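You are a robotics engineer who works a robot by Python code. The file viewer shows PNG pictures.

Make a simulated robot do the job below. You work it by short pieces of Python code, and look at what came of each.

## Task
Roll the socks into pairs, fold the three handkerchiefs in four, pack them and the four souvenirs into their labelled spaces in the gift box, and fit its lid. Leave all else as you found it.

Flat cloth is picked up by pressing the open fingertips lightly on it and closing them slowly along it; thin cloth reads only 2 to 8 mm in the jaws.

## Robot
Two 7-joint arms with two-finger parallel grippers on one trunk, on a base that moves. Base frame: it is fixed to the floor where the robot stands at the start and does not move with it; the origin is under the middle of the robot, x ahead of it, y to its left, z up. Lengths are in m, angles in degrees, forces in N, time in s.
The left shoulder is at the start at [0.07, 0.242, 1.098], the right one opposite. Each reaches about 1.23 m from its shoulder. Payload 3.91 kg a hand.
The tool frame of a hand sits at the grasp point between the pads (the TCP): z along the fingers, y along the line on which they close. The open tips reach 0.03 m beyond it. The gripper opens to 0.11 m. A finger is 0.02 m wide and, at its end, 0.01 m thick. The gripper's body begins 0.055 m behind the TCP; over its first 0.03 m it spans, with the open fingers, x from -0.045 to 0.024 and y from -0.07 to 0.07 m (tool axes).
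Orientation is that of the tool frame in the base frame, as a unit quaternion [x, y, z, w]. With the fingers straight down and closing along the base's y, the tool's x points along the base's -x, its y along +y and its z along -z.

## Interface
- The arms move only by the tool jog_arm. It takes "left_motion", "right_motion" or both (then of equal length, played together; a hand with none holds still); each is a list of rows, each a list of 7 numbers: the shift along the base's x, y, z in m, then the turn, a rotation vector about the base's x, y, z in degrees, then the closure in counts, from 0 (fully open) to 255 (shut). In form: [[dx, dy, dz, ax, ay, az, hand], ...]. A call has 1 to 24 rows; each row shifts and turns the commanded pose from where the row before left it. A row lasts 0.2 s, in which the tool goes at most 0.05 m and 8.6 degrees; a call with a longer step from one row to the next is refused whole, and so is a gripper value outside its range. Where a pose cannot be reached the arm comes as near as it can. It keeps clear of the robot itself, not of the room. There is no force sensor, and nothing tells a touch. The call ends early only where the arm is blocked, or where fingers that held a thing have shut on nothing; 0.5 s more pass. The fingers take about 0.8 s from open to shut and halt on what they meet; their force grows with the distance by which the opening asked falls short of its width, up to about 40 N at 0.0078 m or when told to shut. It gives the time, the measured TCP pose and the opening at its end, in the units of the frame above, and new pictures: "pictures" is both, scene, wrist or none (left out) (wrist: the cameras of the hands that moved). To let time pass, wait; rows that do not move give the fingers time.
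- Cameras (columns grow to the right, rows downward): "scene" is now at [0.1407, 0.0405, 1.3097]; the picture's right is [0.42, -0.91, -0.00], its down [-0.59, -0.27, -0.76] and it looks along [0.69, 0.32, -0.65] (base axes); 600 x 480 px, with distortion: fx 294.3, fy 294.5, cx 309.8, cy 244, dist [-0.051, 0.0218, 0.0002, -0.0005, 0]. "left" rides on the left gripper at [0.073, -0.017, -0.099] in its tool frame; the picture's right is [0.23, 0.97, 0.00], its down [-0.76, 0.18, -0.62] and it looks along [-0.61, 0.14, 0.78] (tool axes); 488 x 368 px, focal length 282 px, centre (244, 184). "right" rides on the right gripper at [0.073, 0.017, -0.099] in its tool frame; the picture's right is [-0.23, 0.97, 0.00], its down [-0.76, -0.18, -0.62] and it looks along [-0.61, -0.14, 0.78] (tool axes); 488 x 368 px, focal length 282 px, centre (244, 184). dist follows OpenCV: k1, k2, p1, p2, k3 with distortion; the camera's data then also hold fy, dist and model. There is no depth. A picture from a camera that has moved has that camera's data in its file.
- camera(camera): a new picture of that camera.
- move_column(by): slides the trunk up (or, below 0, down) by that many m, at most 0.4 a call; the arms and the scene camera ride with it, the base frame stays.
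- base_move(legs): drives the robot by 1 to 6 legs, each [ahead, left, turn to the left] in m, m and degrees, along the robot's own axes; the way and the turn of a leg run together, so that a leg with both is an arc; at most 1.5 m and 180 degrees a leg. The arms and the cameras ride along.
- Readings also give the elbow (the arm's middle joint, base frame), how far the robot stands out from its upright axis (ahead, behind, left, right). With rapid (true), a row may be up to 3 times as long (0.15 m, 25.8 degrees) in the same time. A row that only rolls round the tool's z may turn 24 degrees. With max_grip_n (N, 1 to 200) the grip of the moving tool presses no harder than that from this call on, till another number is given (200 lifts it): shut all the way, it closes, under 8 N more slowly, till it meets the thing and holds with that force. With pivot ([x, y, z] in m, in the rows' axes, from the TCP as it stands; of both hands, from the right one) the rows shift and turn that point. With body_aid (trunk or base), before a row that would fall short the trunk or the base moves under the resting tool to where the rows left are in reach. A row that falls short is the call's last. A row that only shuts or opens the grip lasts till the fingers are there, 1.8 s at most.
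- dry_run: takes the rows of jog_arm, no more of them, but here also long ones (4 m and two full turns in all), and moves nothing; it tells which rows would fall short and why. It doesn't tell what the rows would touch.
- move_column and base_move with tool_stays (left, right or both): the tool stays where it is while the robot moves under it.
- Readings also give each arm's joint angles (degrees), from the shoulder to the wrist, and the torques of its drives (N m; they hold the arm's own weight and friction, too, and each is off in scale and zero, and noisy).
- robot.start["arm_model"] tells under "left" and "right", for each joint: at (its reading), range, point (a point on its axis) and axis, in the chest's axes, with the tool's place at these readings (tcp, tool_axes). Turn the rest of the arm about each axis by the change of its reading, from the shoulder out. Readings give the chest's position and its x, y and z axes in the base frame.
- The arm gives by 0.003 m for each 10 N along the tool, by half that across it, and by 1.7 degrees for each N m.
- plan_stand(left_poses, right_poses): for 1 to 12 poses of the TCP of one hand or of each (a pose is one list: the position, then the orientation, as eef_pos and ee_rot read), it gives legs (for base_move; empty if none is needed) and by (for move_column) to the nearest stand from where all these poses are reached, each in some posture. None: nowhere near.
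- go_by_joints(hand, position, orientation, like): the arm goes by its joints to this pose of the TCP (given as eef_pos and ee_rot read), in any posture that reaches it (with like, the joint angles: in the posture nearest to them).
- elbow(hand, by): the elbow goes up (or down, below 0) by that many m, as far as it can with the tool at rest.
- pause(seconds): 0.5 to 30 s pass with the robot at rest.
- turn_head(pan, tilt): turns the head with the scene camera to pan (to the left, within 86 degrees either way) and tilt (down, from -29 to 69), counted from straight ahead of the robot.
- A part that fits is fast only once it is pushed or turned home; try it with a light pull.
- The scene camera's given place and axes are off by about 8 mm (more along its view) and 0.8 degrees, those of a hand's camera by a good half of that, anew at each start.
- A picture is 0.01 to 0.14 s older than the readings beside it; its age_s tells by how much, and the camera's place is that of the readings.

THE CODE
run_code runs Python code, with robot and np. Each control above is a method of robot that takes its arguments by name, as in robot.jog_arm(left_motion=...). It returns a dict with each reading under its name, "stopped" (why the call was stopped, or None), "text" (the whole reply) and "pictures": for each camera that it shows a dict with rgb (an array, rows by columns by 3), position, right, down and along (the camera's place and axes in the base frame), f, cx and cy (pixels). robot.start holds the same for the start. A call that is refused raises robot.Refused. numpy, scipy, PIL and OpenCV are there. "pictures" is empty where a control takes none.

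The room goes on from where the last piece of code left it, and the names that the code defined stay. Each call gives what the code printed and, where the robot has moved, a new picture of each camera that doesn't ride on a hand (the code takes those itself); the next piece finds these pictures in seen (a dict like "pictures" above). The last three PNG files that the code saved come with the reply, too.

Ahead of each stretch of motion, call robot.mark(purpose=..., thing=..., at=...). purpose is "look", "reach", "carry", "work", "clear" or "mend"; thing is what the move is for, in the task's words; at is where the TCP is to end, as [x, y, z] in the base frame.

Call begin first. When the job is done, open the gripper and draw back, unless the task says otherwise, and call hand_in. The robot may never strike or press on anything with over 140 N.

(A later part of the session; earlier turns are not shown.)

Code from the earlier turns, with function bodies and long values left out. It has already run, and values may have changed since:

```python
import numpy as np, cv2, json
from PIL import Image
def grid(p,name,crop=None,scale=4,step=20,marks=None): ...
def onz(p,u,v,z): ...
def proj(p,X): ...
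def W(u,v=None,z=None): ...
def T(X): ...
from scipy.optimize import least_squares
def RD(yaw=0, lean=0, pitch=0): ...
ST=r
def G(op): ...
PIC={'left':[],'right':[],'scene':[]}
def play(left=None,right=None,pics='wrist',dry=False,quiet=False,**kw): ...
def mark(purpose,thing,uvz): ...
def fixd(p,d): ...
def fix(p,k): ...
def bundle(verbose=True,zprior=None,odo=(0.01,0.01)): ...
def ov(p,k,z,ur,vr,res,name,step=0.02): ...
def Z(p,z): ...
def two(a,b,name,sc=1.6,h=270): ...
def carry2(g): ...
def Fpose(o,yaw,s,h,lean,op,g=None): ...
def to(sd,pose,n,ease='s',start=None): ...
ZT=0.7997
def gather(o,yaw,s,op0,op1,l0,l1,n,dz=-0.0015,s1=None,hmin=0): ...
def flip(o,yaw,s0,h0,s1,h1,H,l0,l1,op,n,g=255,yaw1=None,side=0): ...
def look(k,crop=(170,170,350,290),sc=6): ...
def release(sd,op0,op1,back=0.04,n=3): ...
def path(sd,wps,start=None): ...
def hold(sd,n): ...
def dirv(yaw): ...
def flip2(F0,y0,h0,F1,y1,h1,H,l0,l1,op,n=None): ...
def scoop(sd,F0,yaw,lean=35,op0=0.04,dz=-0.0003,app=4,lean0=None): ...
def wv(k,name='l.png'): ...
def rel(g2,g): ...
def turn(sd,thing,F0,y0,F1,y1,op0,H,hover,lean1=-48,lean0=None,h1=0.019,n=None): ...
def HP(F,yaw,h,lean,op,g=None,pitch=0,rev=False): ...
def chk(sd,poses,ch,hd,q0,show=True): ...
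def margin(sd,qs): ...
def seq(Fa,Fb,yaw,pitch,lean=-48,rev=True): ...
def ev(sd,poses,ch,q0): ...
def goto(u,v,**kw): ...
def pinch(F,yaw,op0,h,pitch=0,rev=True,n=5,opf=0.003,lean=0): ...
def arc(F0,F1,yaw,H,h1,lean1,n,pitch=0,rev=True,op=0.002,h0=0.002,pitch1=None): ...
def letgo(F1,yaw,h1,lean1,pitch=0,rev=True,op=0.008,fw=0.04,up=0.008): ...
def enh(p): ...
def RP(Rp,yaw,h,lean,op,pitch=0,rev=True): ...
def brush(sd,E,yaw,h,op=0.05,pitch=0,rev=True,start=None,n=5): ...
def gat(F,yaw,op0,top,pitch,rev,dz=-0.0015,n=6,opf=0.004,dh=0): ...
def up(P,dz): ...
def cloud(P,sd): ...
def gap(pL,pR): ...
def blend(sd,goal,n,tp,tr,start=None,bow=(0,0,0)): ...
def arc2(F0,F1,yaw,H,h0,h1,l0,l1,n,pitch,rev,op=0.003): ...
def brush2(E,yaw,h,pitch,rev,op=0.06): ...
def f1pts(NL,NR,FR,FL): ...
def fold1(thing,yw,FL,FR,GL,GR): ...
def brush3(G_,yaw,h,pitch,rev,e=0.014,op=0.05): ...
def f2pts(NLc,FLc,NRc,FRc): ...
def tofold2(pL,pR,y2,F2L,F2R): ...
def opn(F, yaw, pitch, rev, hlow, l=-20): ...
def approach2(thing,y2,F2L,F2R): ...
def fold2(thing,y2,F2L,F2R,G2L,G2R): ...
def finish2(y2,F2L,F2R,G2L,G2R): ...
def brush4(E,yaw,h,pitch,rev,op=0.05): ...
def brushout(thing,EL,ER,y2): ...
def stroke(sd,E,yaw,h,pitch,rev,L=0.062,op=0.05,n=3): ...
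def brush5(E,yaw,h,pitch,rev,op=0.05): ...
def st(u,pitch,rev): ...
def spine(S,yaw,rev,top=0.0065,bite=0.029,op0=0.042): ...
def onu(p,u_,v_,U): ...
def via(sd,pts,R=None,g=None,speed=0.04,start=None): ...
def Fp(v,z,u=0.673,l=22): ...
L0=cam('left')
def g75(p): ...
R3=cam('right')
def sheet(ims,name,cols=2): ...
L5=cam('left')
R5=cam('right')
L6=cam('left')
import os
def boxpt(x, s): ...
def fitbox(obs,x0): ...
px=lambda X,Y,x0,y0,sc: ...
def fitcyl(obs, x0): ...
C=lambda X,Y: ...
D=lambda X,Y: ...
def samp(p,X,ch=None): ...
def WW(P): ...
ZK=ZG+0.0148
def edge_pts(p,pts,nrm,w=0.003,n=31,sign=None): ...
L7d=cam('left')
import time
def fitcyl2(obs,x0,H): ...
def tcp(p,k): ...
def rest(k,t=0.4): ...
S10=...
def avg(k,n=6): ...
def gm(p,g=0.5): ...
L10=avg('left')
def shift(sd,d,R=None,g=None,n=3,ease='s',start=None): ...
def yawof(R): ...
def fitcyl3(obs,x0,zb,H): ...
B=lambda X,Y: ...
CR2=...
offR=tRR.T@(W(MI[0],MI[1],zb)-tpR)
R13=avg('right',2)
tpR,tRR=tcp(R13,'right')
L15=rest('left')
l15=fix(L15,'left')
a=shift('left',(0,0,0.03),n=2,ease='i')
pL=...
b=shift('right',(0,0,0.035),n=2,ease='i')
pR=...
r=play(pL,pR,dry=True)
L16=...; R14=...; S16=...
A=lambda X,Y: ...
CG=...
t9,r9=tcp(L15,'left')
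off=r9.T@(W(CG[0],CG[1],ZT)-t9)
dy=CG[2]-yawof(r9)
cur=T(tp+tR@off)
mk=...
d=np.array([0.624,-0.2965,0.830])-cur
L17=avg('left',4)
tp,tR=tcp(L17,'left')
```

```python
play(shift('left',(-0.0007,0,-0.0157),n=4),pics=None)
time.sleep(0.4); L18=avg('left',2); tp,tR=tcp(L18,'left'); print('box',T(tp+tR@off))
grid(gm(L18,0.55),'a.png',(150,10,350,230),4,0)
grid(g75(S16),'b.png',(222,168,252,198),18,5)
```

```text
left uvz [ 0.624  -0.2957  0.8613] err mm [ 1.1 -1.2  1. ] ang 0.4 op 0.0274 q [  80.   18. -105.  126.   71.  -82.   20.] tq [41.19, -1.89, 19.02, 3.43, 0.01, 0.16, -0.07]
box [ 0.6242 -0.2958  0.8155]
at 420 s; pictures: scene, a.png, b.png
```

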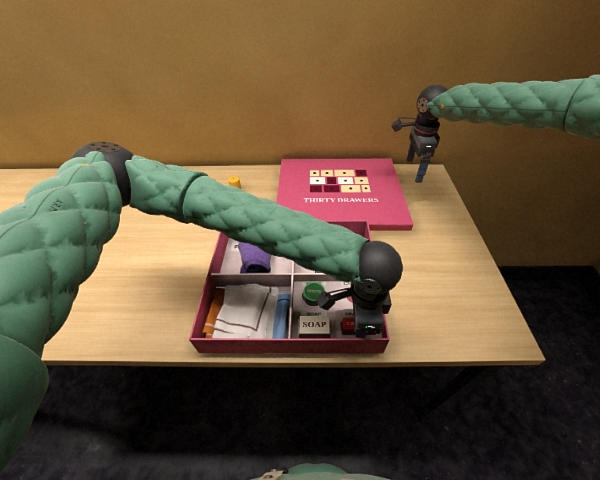

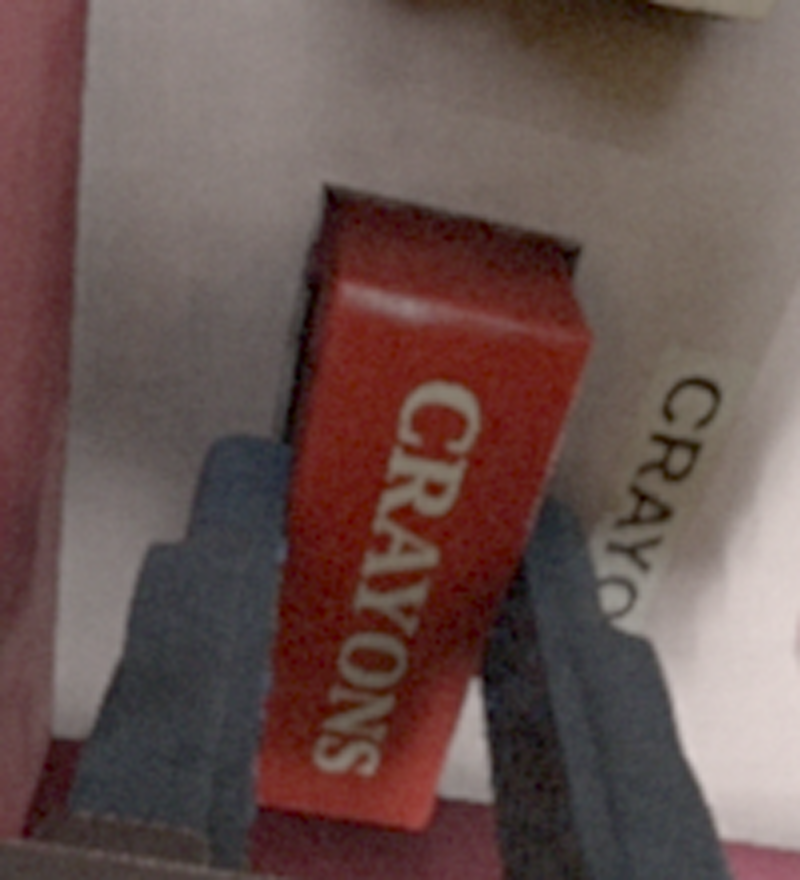

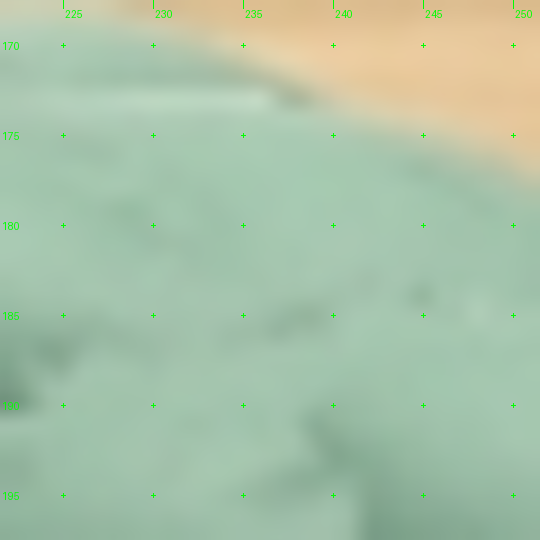

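```python
s10=fix(S10,'scene'); im=S10['rgb'].astype(int); sub=im[170:197,222:250]
m=(sub[...,0]-sub[...,2]>135)|((sub[...,2]<0.42*sub[...,0])); ys,xs=np.nonzero(m); cx,cy=xs.mean()+222,ys.mean()+170
c0=T(onz(s10,cx,cy,ZT+0.02)); print(m.sum(),cx,cy,c0)
assert abs(c0[0]-1.175)<0.025 and abs(c0[1]-0.075)<0.02
mark('clear','the crayons',(0.63,-0.29,0.92))
a=path('left',[(None,None,G(0.036),1)]); a+=shift('left',(0,0,0.035),g=G(0.036),n=2,ease='i',start=a[-1])
play(a,quiet=True); Lb=PIC['left'][-1]
mark('reach','the candle',(c0[0],c0[1],ZK+0.003))
pL=via('left',[(0.645,-0.285,0.93),(0.73,-0.22,0.947),(1.10,0.035,0.935),(c0[0],c0[1]+0.003,0.90)],R=RD(-90),g=G(0.06),speed=0.045)
r=play(pL,dry=True)
if 'every row' in r['text']:
    play(pL); time.sleep(1.5); L19=avg('left',3); S19=avg('scene',4)
    grid(g75(L19),'a.png',(130,0,370,220),4,20); grid(g75(S19),'b.png',(170,140,440,370),4.5,0)
```

```text
168 234.5654761904762 183.375 [1.169  0.0759 0.8197]
every row is in reach
left uvz [1.1704 0.0783 0.8993] err mm [ 1.4 -0.6 -0.7] ang 0.3 op 0.0603 q [ 85.  32. -97.  62.  90. -79. -59.] tq [59.05, -0.03, 19.79, -0.78, -0.13, 0.09, -0.03]
at 426 s; pictures: scene, a.png, b.png
```

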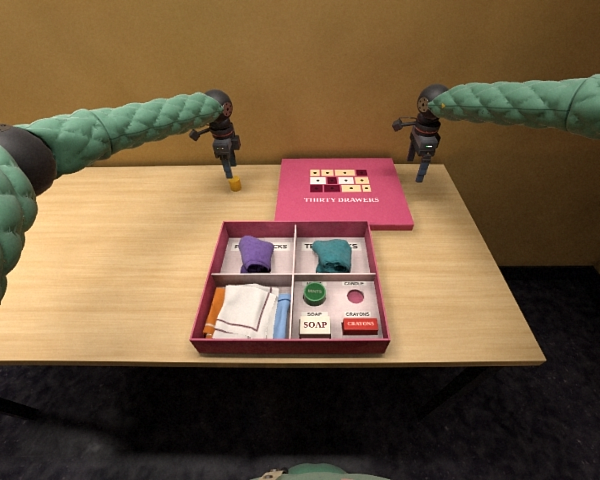

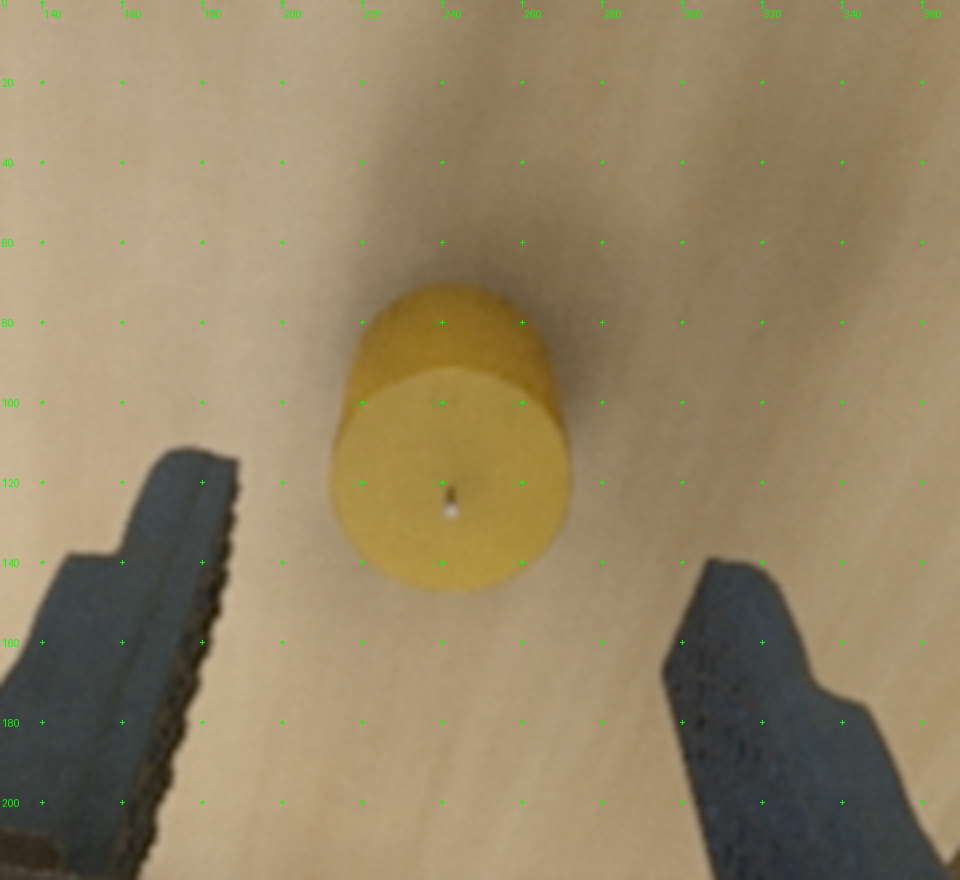

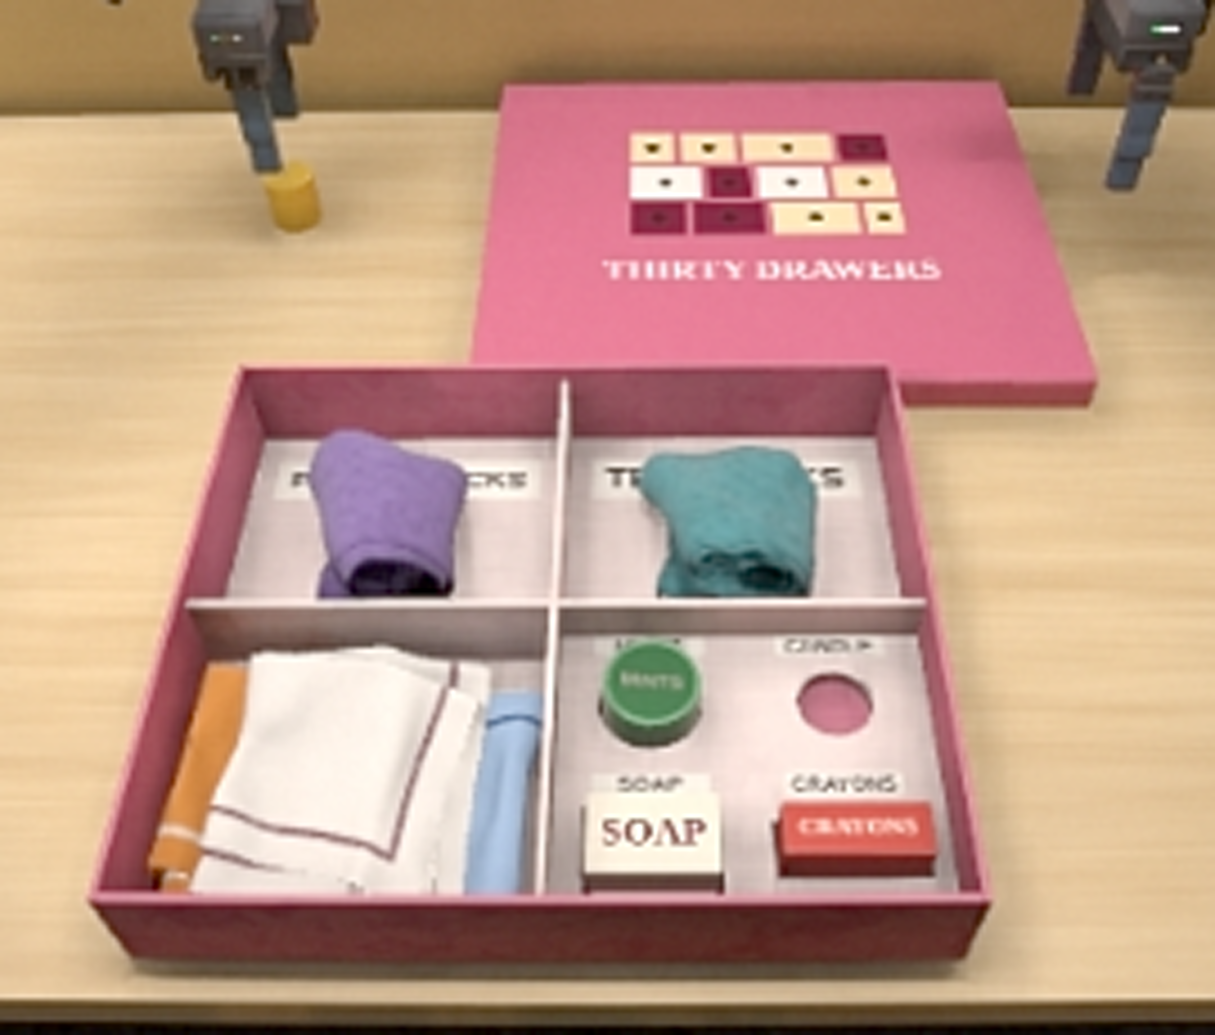

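```python
l19=fix(L19,'left'); A=lambda X,Y:px(X,Y,130,0,4)
CA=fitcyl([(l19,1,*A(*q)) for q in[(450,366),(520,385),(560,428),(573,485),(550,545),(505,580),(450,592),(390,577),(350,540),(332,485),(345,425),(390,383)]]+[(l19,0,*A(*q)) for q in[(455,283),(410,295),(372,325),(505,297),(538,330)]],[1.17,0.076,0.037,0.04])
assert 0.03<CA[3]<0.05
tpL,tRL=tcp(L19,'left')
play(shift('left',np.array([CA[0],CA[1],ZK+0.004])-T(tpL),RD(-90),G(0.055),n=4),pics=None)
L20=rest('left')
uv=proj(fix(L20,'left'),W(CA[0],CA[1],ZT+CA[3]))[0]; c=L20['rgb'][int(uv[1])-8,int(uv[0])-8]; print(uv,c)
grid(g75(L20),'a.png',(130,20,370,240),4,20,marks=[uv])
```

```text
[1.1692 0.0742 0.0378 0.0389] [ 0.1  0.2 -0.  -0.1 -0.1 -0.1  0.1  0.3  0.  -0.2  0.1 -0.   0.3 -0.2 -0.3  0.2 -0.2]
left uvz [1.1686 0.0751 0.8485] err mm [ 1.2 -1.2 -0.6] ang 0.1 op 0.0559 q [ 81.  30. -97.  60.  89. -76. -60.] tq [58.55, 1.14, 19.55, -0.63, -0.04, 0.07, -0.1]
[247.1661 163.7716] [105  78  23]
at 428 s; pictures: scene, a.png
```

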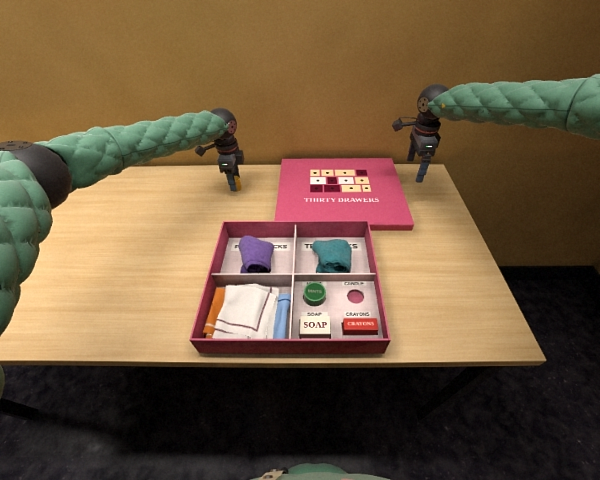

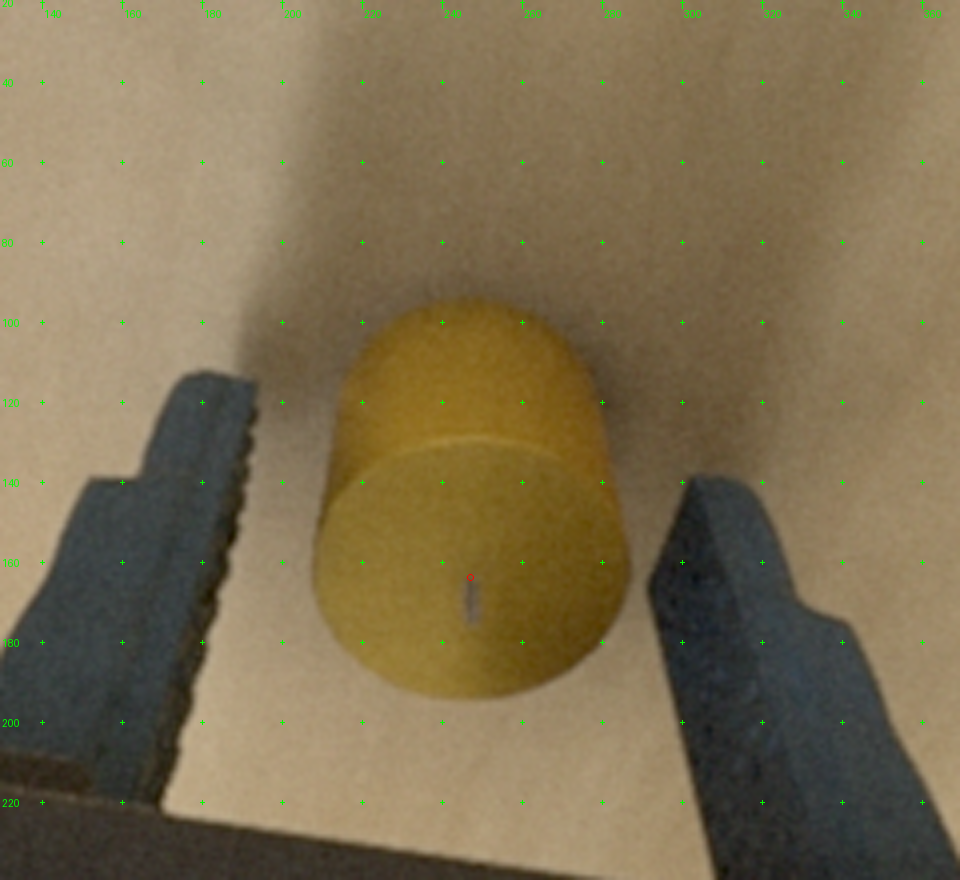

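```python
play(path('left',[(None,None,255,1)]),pics=None)
L21=rest('left'); t9,r9=tcp(L21,'left')
assert 0.034<ST['left_opening']<0.040
mark('carry','the candle',(0.7088,-0.2972,0.863))
a=shift('left',(0,0,0.03),n=2,ease='i')
pL=a+via('left',[(1.14,0.05,0.925),(1.03,-0.04,0.953),(0.78,-0.24,0.952),(0.72,-0.288,0.932),(0.7075,-0.2945,0.905)],speed=0.042,start=a[-1])
r=play(pL,dry=True)
if 'every row' in r['text']:
    play(pL); time.sleep(0.6); L22=avg('left'); tp,tR=tcp(L22,'left'); print('tcp',T(tp))
    grid(gm(L22,0.6),'a.png',(130,20,370,240),4,20)
```

```text
left uvz [1.1686 0.0755 0.849 ] err mm [ 1.1 -0.8 -0.1] ang 0.2 op 0.0368 q [ 82.  30. -98.  60.  89. -76. -60.] tq [57.12, -0.66, 18.36, -0.39, 0.13, 0.04, -0.1]
every row is in reach
left uvz [ 0.7083 -0.2959  0.9043] err mm [ 0.8 -1.4 -0.7] ang 0.5 op 0.0368 q [  84.   20. -101.  119.   78.  -82.   11.] tq [46.4, -1.8, 21.78, 1.91, 0.07, -0.04, -0.07]
tcp [ 0.7085 -0.2971  0.9043]
at 435 s; pictures: scene, a.png
```

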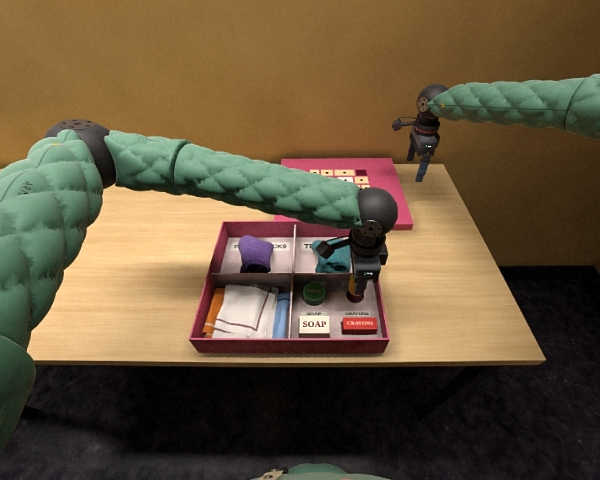

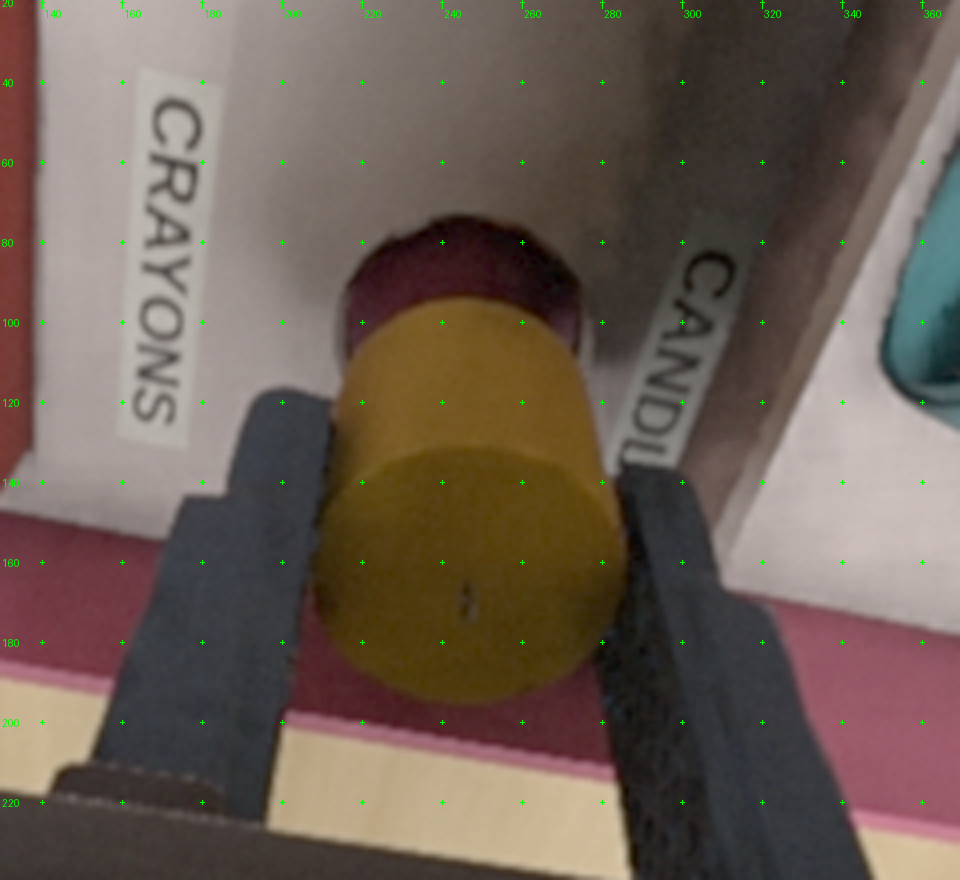

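```python
l22=fix(L22,'left'); A=lambda X,Y:px(X,Y,130,20,4); zb=tp[2]-(t9[2]-ZT); print(zb)
def fitc(p,pts,z,Dm,x0):
    Q=np.array([T(onz(p,*q,z))[:2] for q in pts]); r=least_squares(lambda x:(np.linalg.norm(Q-x,axis=1)-Dm/2)*1000,x0,x_scale=.01); print(np.round(r.x,4),np.round(r.fun,1)); return r.x
cb=fitc(l22,[A(*q) for q in[(465,296),(420,303),(380,328),(348,368),(515,306),(555,335),(578,368)]],zb,0.0376,[0.709,-0.297])
ct=fitc(l22,[A(*q) for q in[(470,445),(400,458),(345,497),(315,580),(345,655),(400,692),(465,704),(545,688),(600,645),(626,565),(600,500),(540,458)]],zb+0.0389,0.0376,[0.709,-0.297])
ch=fitc(l22,[A(*q) for q in[(465,214),(410,228),(362,265),(345,315),(520,228),(565,265),(581,315)]],0.823,0.0403,[0.709,-0.297])
off=tR.T@(W(*cb,zb)-tp)
d=np.array([*(ch-cb),0.830-zb]); print(d); assert np.abs(d[:2]).max()<0.003
play(shift('left',d,n=3),pics=None)
time.sleep(0.6); L23=avg('left',4); tp,tR=tcp(L23,'left'); print('foot',T(tp+tR@off))
grid(gm(L23,0.5),'a.png',(180,60,320,200),6,0)
```

```text
0.8548768737000001
[ 0.7079 -0.2965] [ 0.2  0.2 -0.2 -0.3  0.2 -0.2 -0.4]
[ 0.709  -0.2981] [ 0.   0.1  0.  -0.2  0.2  0.2  0.   0.  -0.1 -0.   0.1  0. ]
[ 0.7081 -0.2964] [ 0.  -0.3  0.3 -0.1 -0.1  0.3 -0.2]
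[ 0.0002  0.0001 -0.0249]
left uvz [ 0.7087 -0.2963  0.8802] err mm [ 1.  -1.9  0.1] ang 0.5 op 0.0368 q [  83.   20. -103.  118.   76.  -80.   11.] tq [46.18, -1.36, 21.72, 2.69, -0.06, 0.03, -0.05]
foot [ 0.7084 -0.2969  0.8309]
at 436 s; pictures: scene, a.png
```

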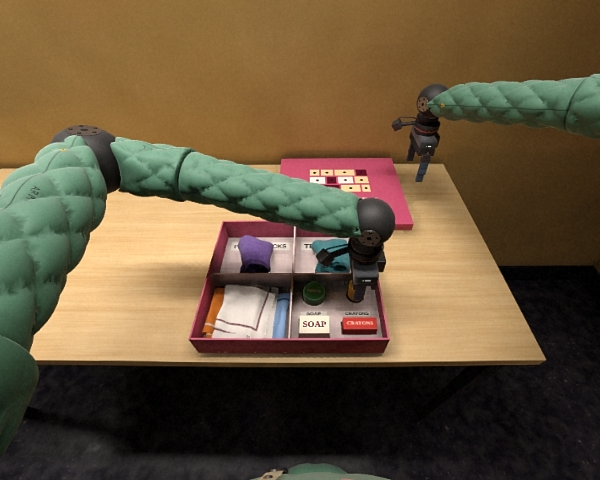

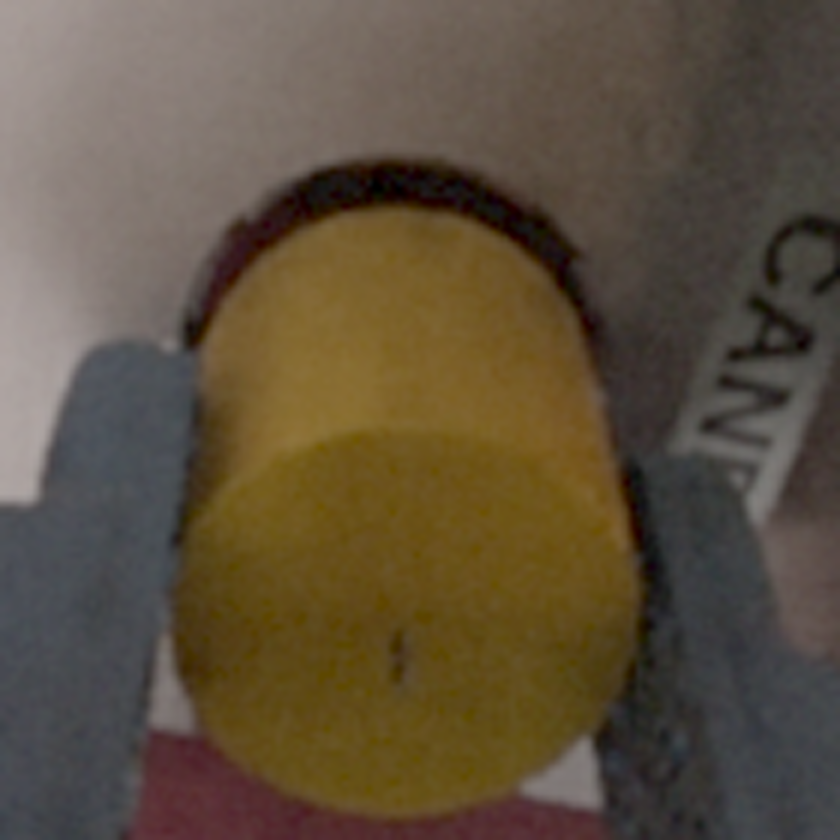

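```python
play(shift('left',(0,0.0004,-0.016),n=4),pics=None)
time.sleep(0.4); L24=avg('left',3); tp,tR=tcp(L24,'left'); print('foot',T(tp+tR@off))
grid(gm(L24,0.5),'a.png',(180,60,320,200),5,0)
# meanwhile: lid and box in the scene picture
grid(g75(S19),'b.png',(268,150,420,238),8,10)
grid(g75(S19),'c.png',(182,212,398,360),6,10)
```

```text
left uvz [ 0.7088 -0.2951  0.8649] err mm [ 1.1 -1.1  0.8] ang 0.3 op 0.0368 q [  82.   20. -104.  118.   75.  -79.   11.] tq [44.82, -1.18, 20.18, 2.89, 0.03, 0.04, -0.1]
foot [ 0.7086 -0.2958  0.8155]
at 437 s; pictures: scene, a.png, b.png, c.png
```

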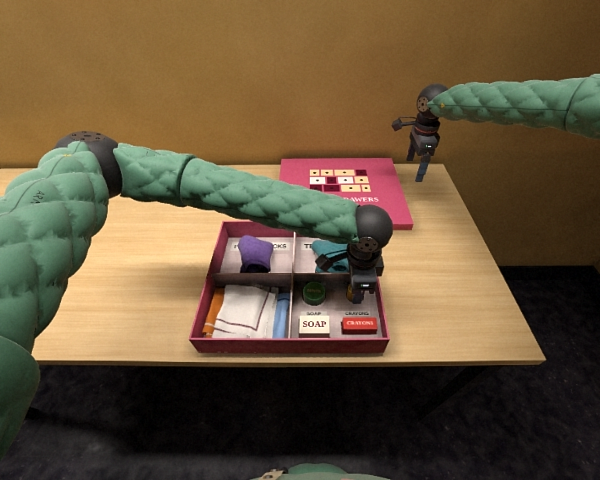

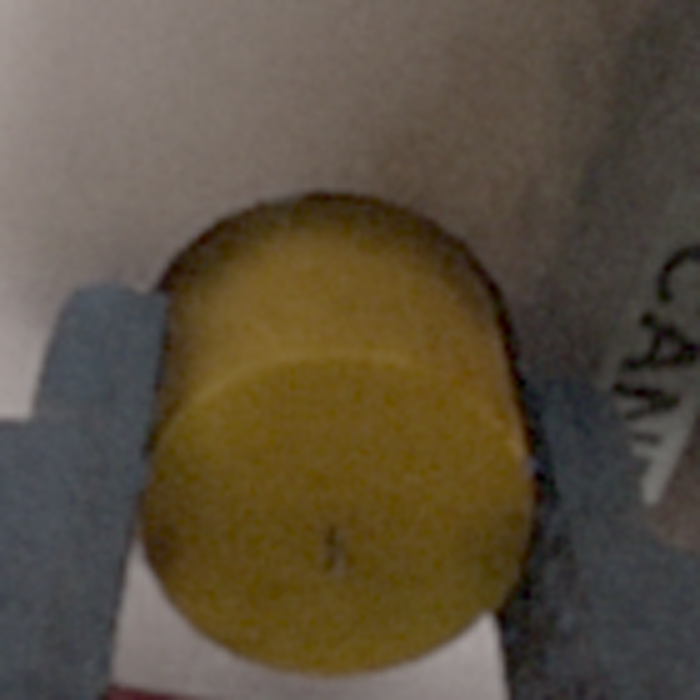

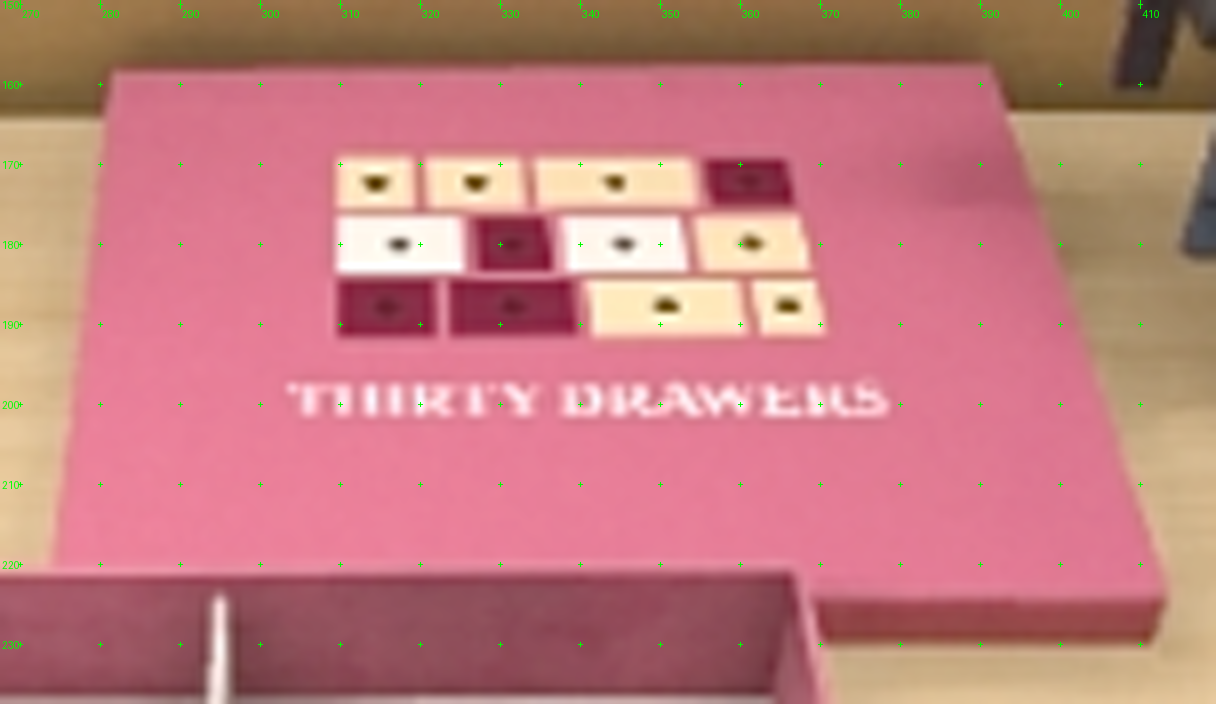

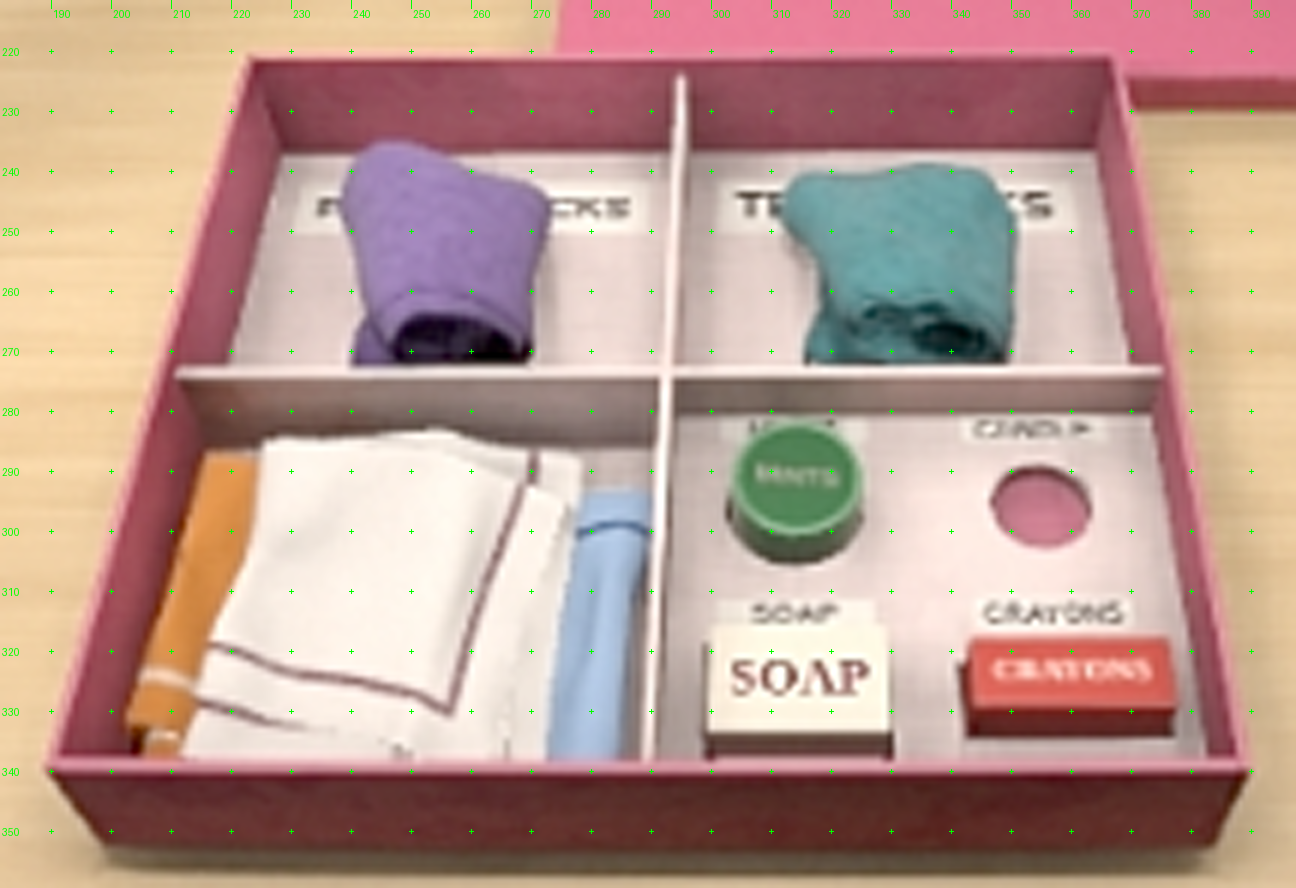

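```python
def orth(p,k,z,ur,vr,res,g=0.7,step=0.01):
    ov(gm(p,g),k,z,ur,vr,res,'/tmp/t.png',step); I=Image.open('/tmp/t.png').copy(); os.remove('/tmp/t.png'); return I
rs=0.00025
ims=[orth(L6,'left',0.868,(0.86,0.96),(-0.02,0.08),rs),orth(L5,'left',0.868,(0.86,0.96),(-0.02,0.08),rs),orth(R5,'right',0.868,(0.86,0.96),(-0.38,-0.28),rs),orth(R3,'right',0.868,(0.86,0.96),(-0.38,-0.28),rs),
     orth(L0,'left',0.868,(0.56,0.66),(-0.02,0.08),rs),orth(L10,'left',0.868,(0.56,0.66),(-0.23,-0.13),rs),orth(L16,'left',0.868,(0.56,0.66),(-0.38,-0.28),rs),orth(L22,'left',0.868,(0.66,0.76),(-0.38,-0.28),rs),
     orth(S19,'scene',0.868,(0.86,0.96),(-0.02,0.08),rs),orth(S19,'scene',0.868,(0.86,0.96),(-0.38,-0.28),rs),orth(S19,'scene',0.868,(0.56,0.66),(-0.02,0.08),rs),orth(S19,'scene',0.868,(0.56,0.66),(-0.38,-0.28),rs)]
sheet(ims,'a.png',4)
ims=[orth(L6,'left',0.825,(0.94,1.04),(-0.13,-0.03),rs),orth(R5,'right',0.825,(0.94,1.04),(-0.53,-0.43),rs),orth(R14,'right',0.825,(1.14,1.24),(-0.53,-0.43),rs),orth(L7d,'left',0.825,(0.94,1.04),(-0.13,-0.03),rs),
     orth(S19,'scene',0.825,(1.25,1.35),(-0.13,-0.03),rs),orth(S19,'scene',0.825,(1.25,1.35),(-0.53,-0.43),rs),orth(S19,'scene',0.825,(0.94,1.04),(-0.13,-0.03),rs),orth(S19,'scene',0.825,(0.94,1.04),(-0.53,-0.43),rs)]
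sheet(ims,'b.png',4)
```

```text
at 437 s; pictures: a.png, b.png
```

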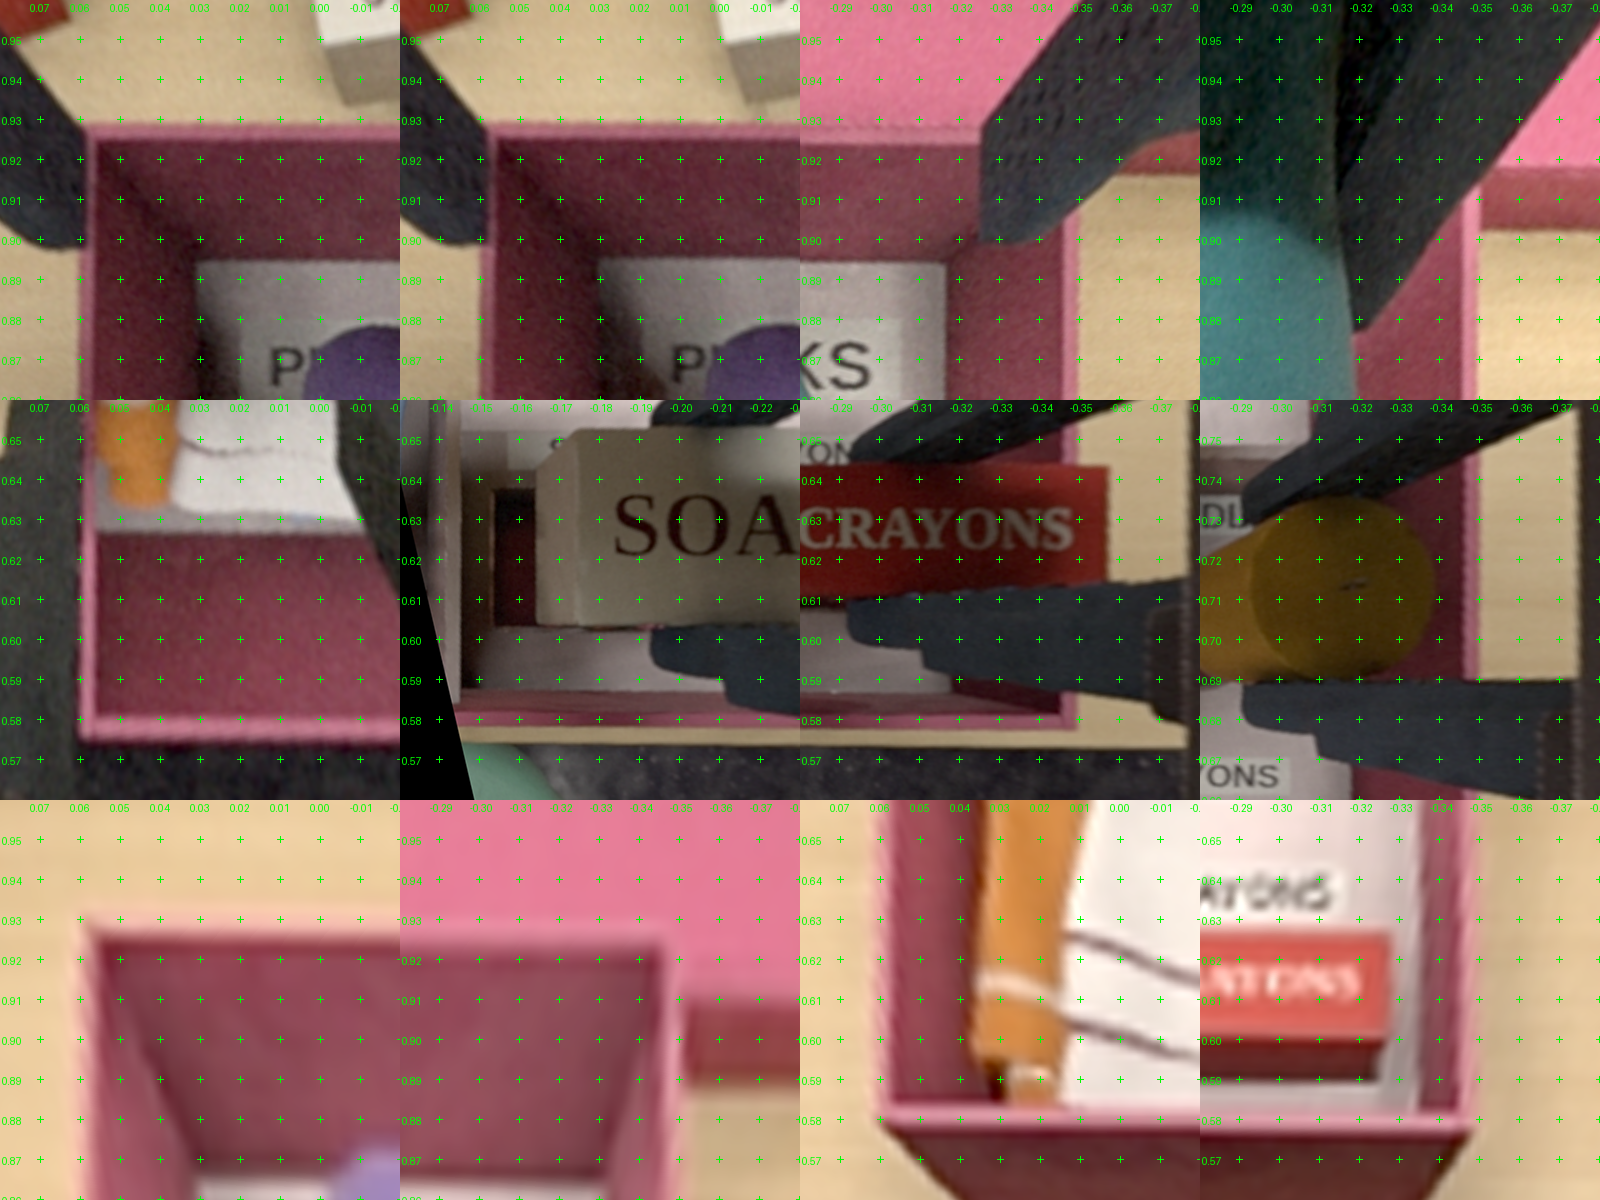

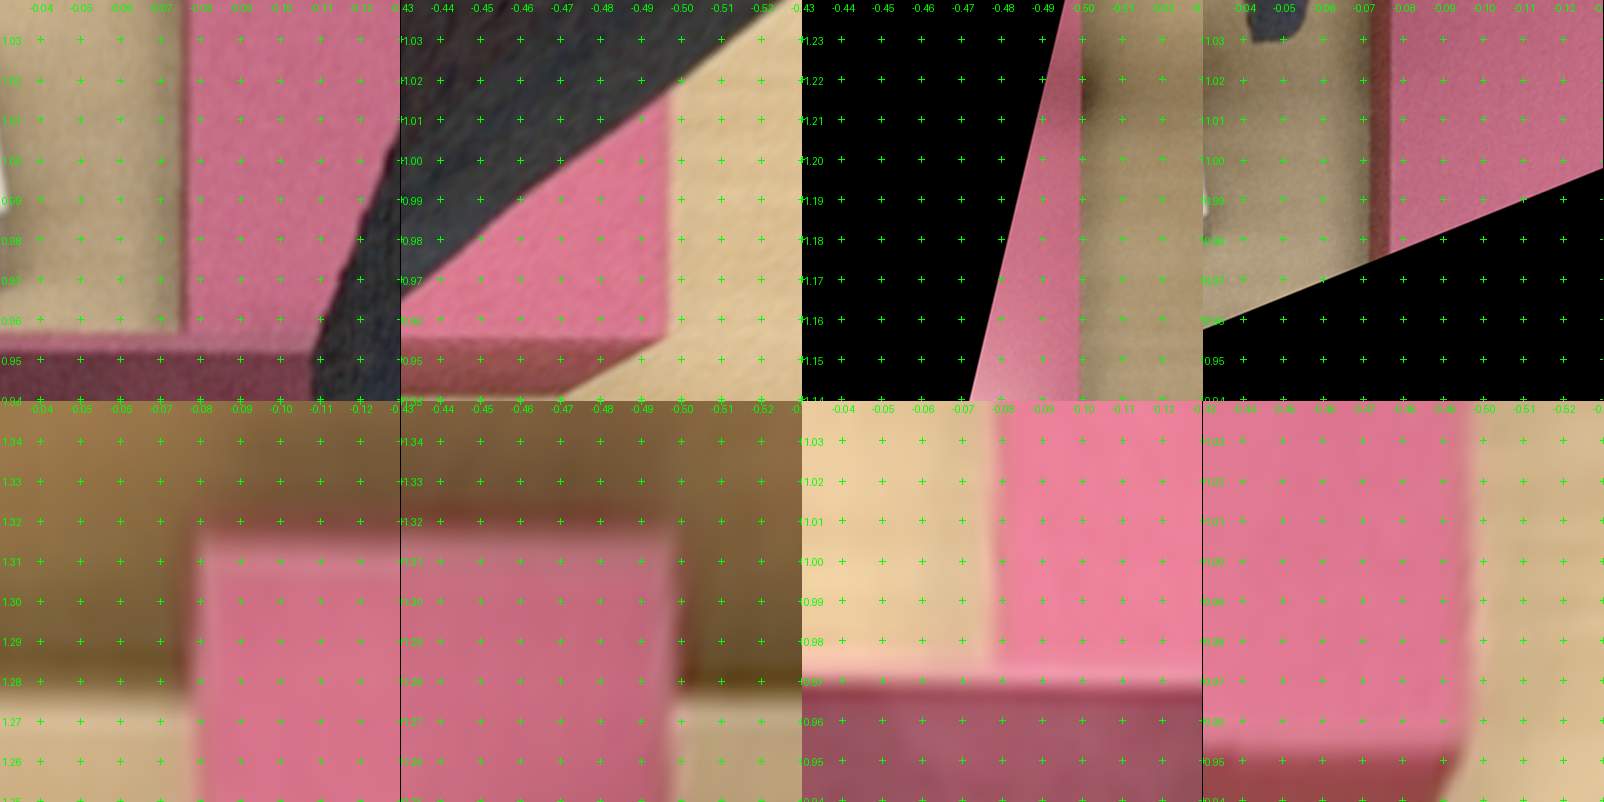

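```python
LID=np.array([1.136,-0.2885]); BOX=np.array([0.7533,-0.145])
mark('clear','the candle',(0.715,-0.29,0.93))
a=path('left',[(None,None,G(0.046),1)]); a+=shift('left',(0,0,0.04),g=G(0.046),n=2,ease='i',start=a[-1])
play(a,quiet=True); Lc=PIC['left'][-1]
mark('reach','the lid',(LID[0],-0.055,0.834))
pL=via('left',[(0.73,-0.285,0.935),(0.82,-0.22,0.95),(1.07,-0.075,0.93),(LID[0]-0.001,-0.052,0.885)],R=RD(-90.4),g=G(0.11),speed=0.042)
pR=hold('right',len(pL)-4)+path('right',[((LID[0],-0.522,0.885),RD(-90.4),G(0.11),4,'s')])
print(gap(pL,pR).min())
r=play(pL,pR,dry=True)
if 'every row' in r['text']:
    play(pL,pR); time.sleep(1.0); L25=avg('left',3); R25=avg('right',3); S25=avg('scene',5)
    grid(g75(S25),'a.png',(182,212,398,360),6,0)
    sheet([Image.fromarray(g75(q)['rgb']) for q in (L25,R25,Lc,Lb)],'b.png',2)
    sheet([orth(L25,'left',0.825,(1.0,1.28),(-0.13,-0.03),0.0003),orth(R25,'right',0.825,(1.0,1.28),(-0.55,-0.45),0.0003)],'c.png',2)
```

```text
0.272
every row is in reach
left uvz [ 1.1359 -0.0536  0.8843] err mm [ 0.9 -1.6 -0.7] ang 0.2 op 0.1098 q [ 84.  26. -98.  68.  89. -78. -48.] tq [59.48, -0.27, 21.18, -0.28, -0.08, 0.05, -0.06]
right uvz [ 1.1361 -0.5228  0.8834] err mm [ 0.1 -0.8 -1.6] ang 0.5 op 0.1098 q [  92.   35. -114.   68.  -79.   70.  -60.] tq [53.2, 0.19, 17.92, -2.22, 0.54, -0.2, 0.14]
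at 442 s; pictures: scene, a.png, b.png, c.png
```

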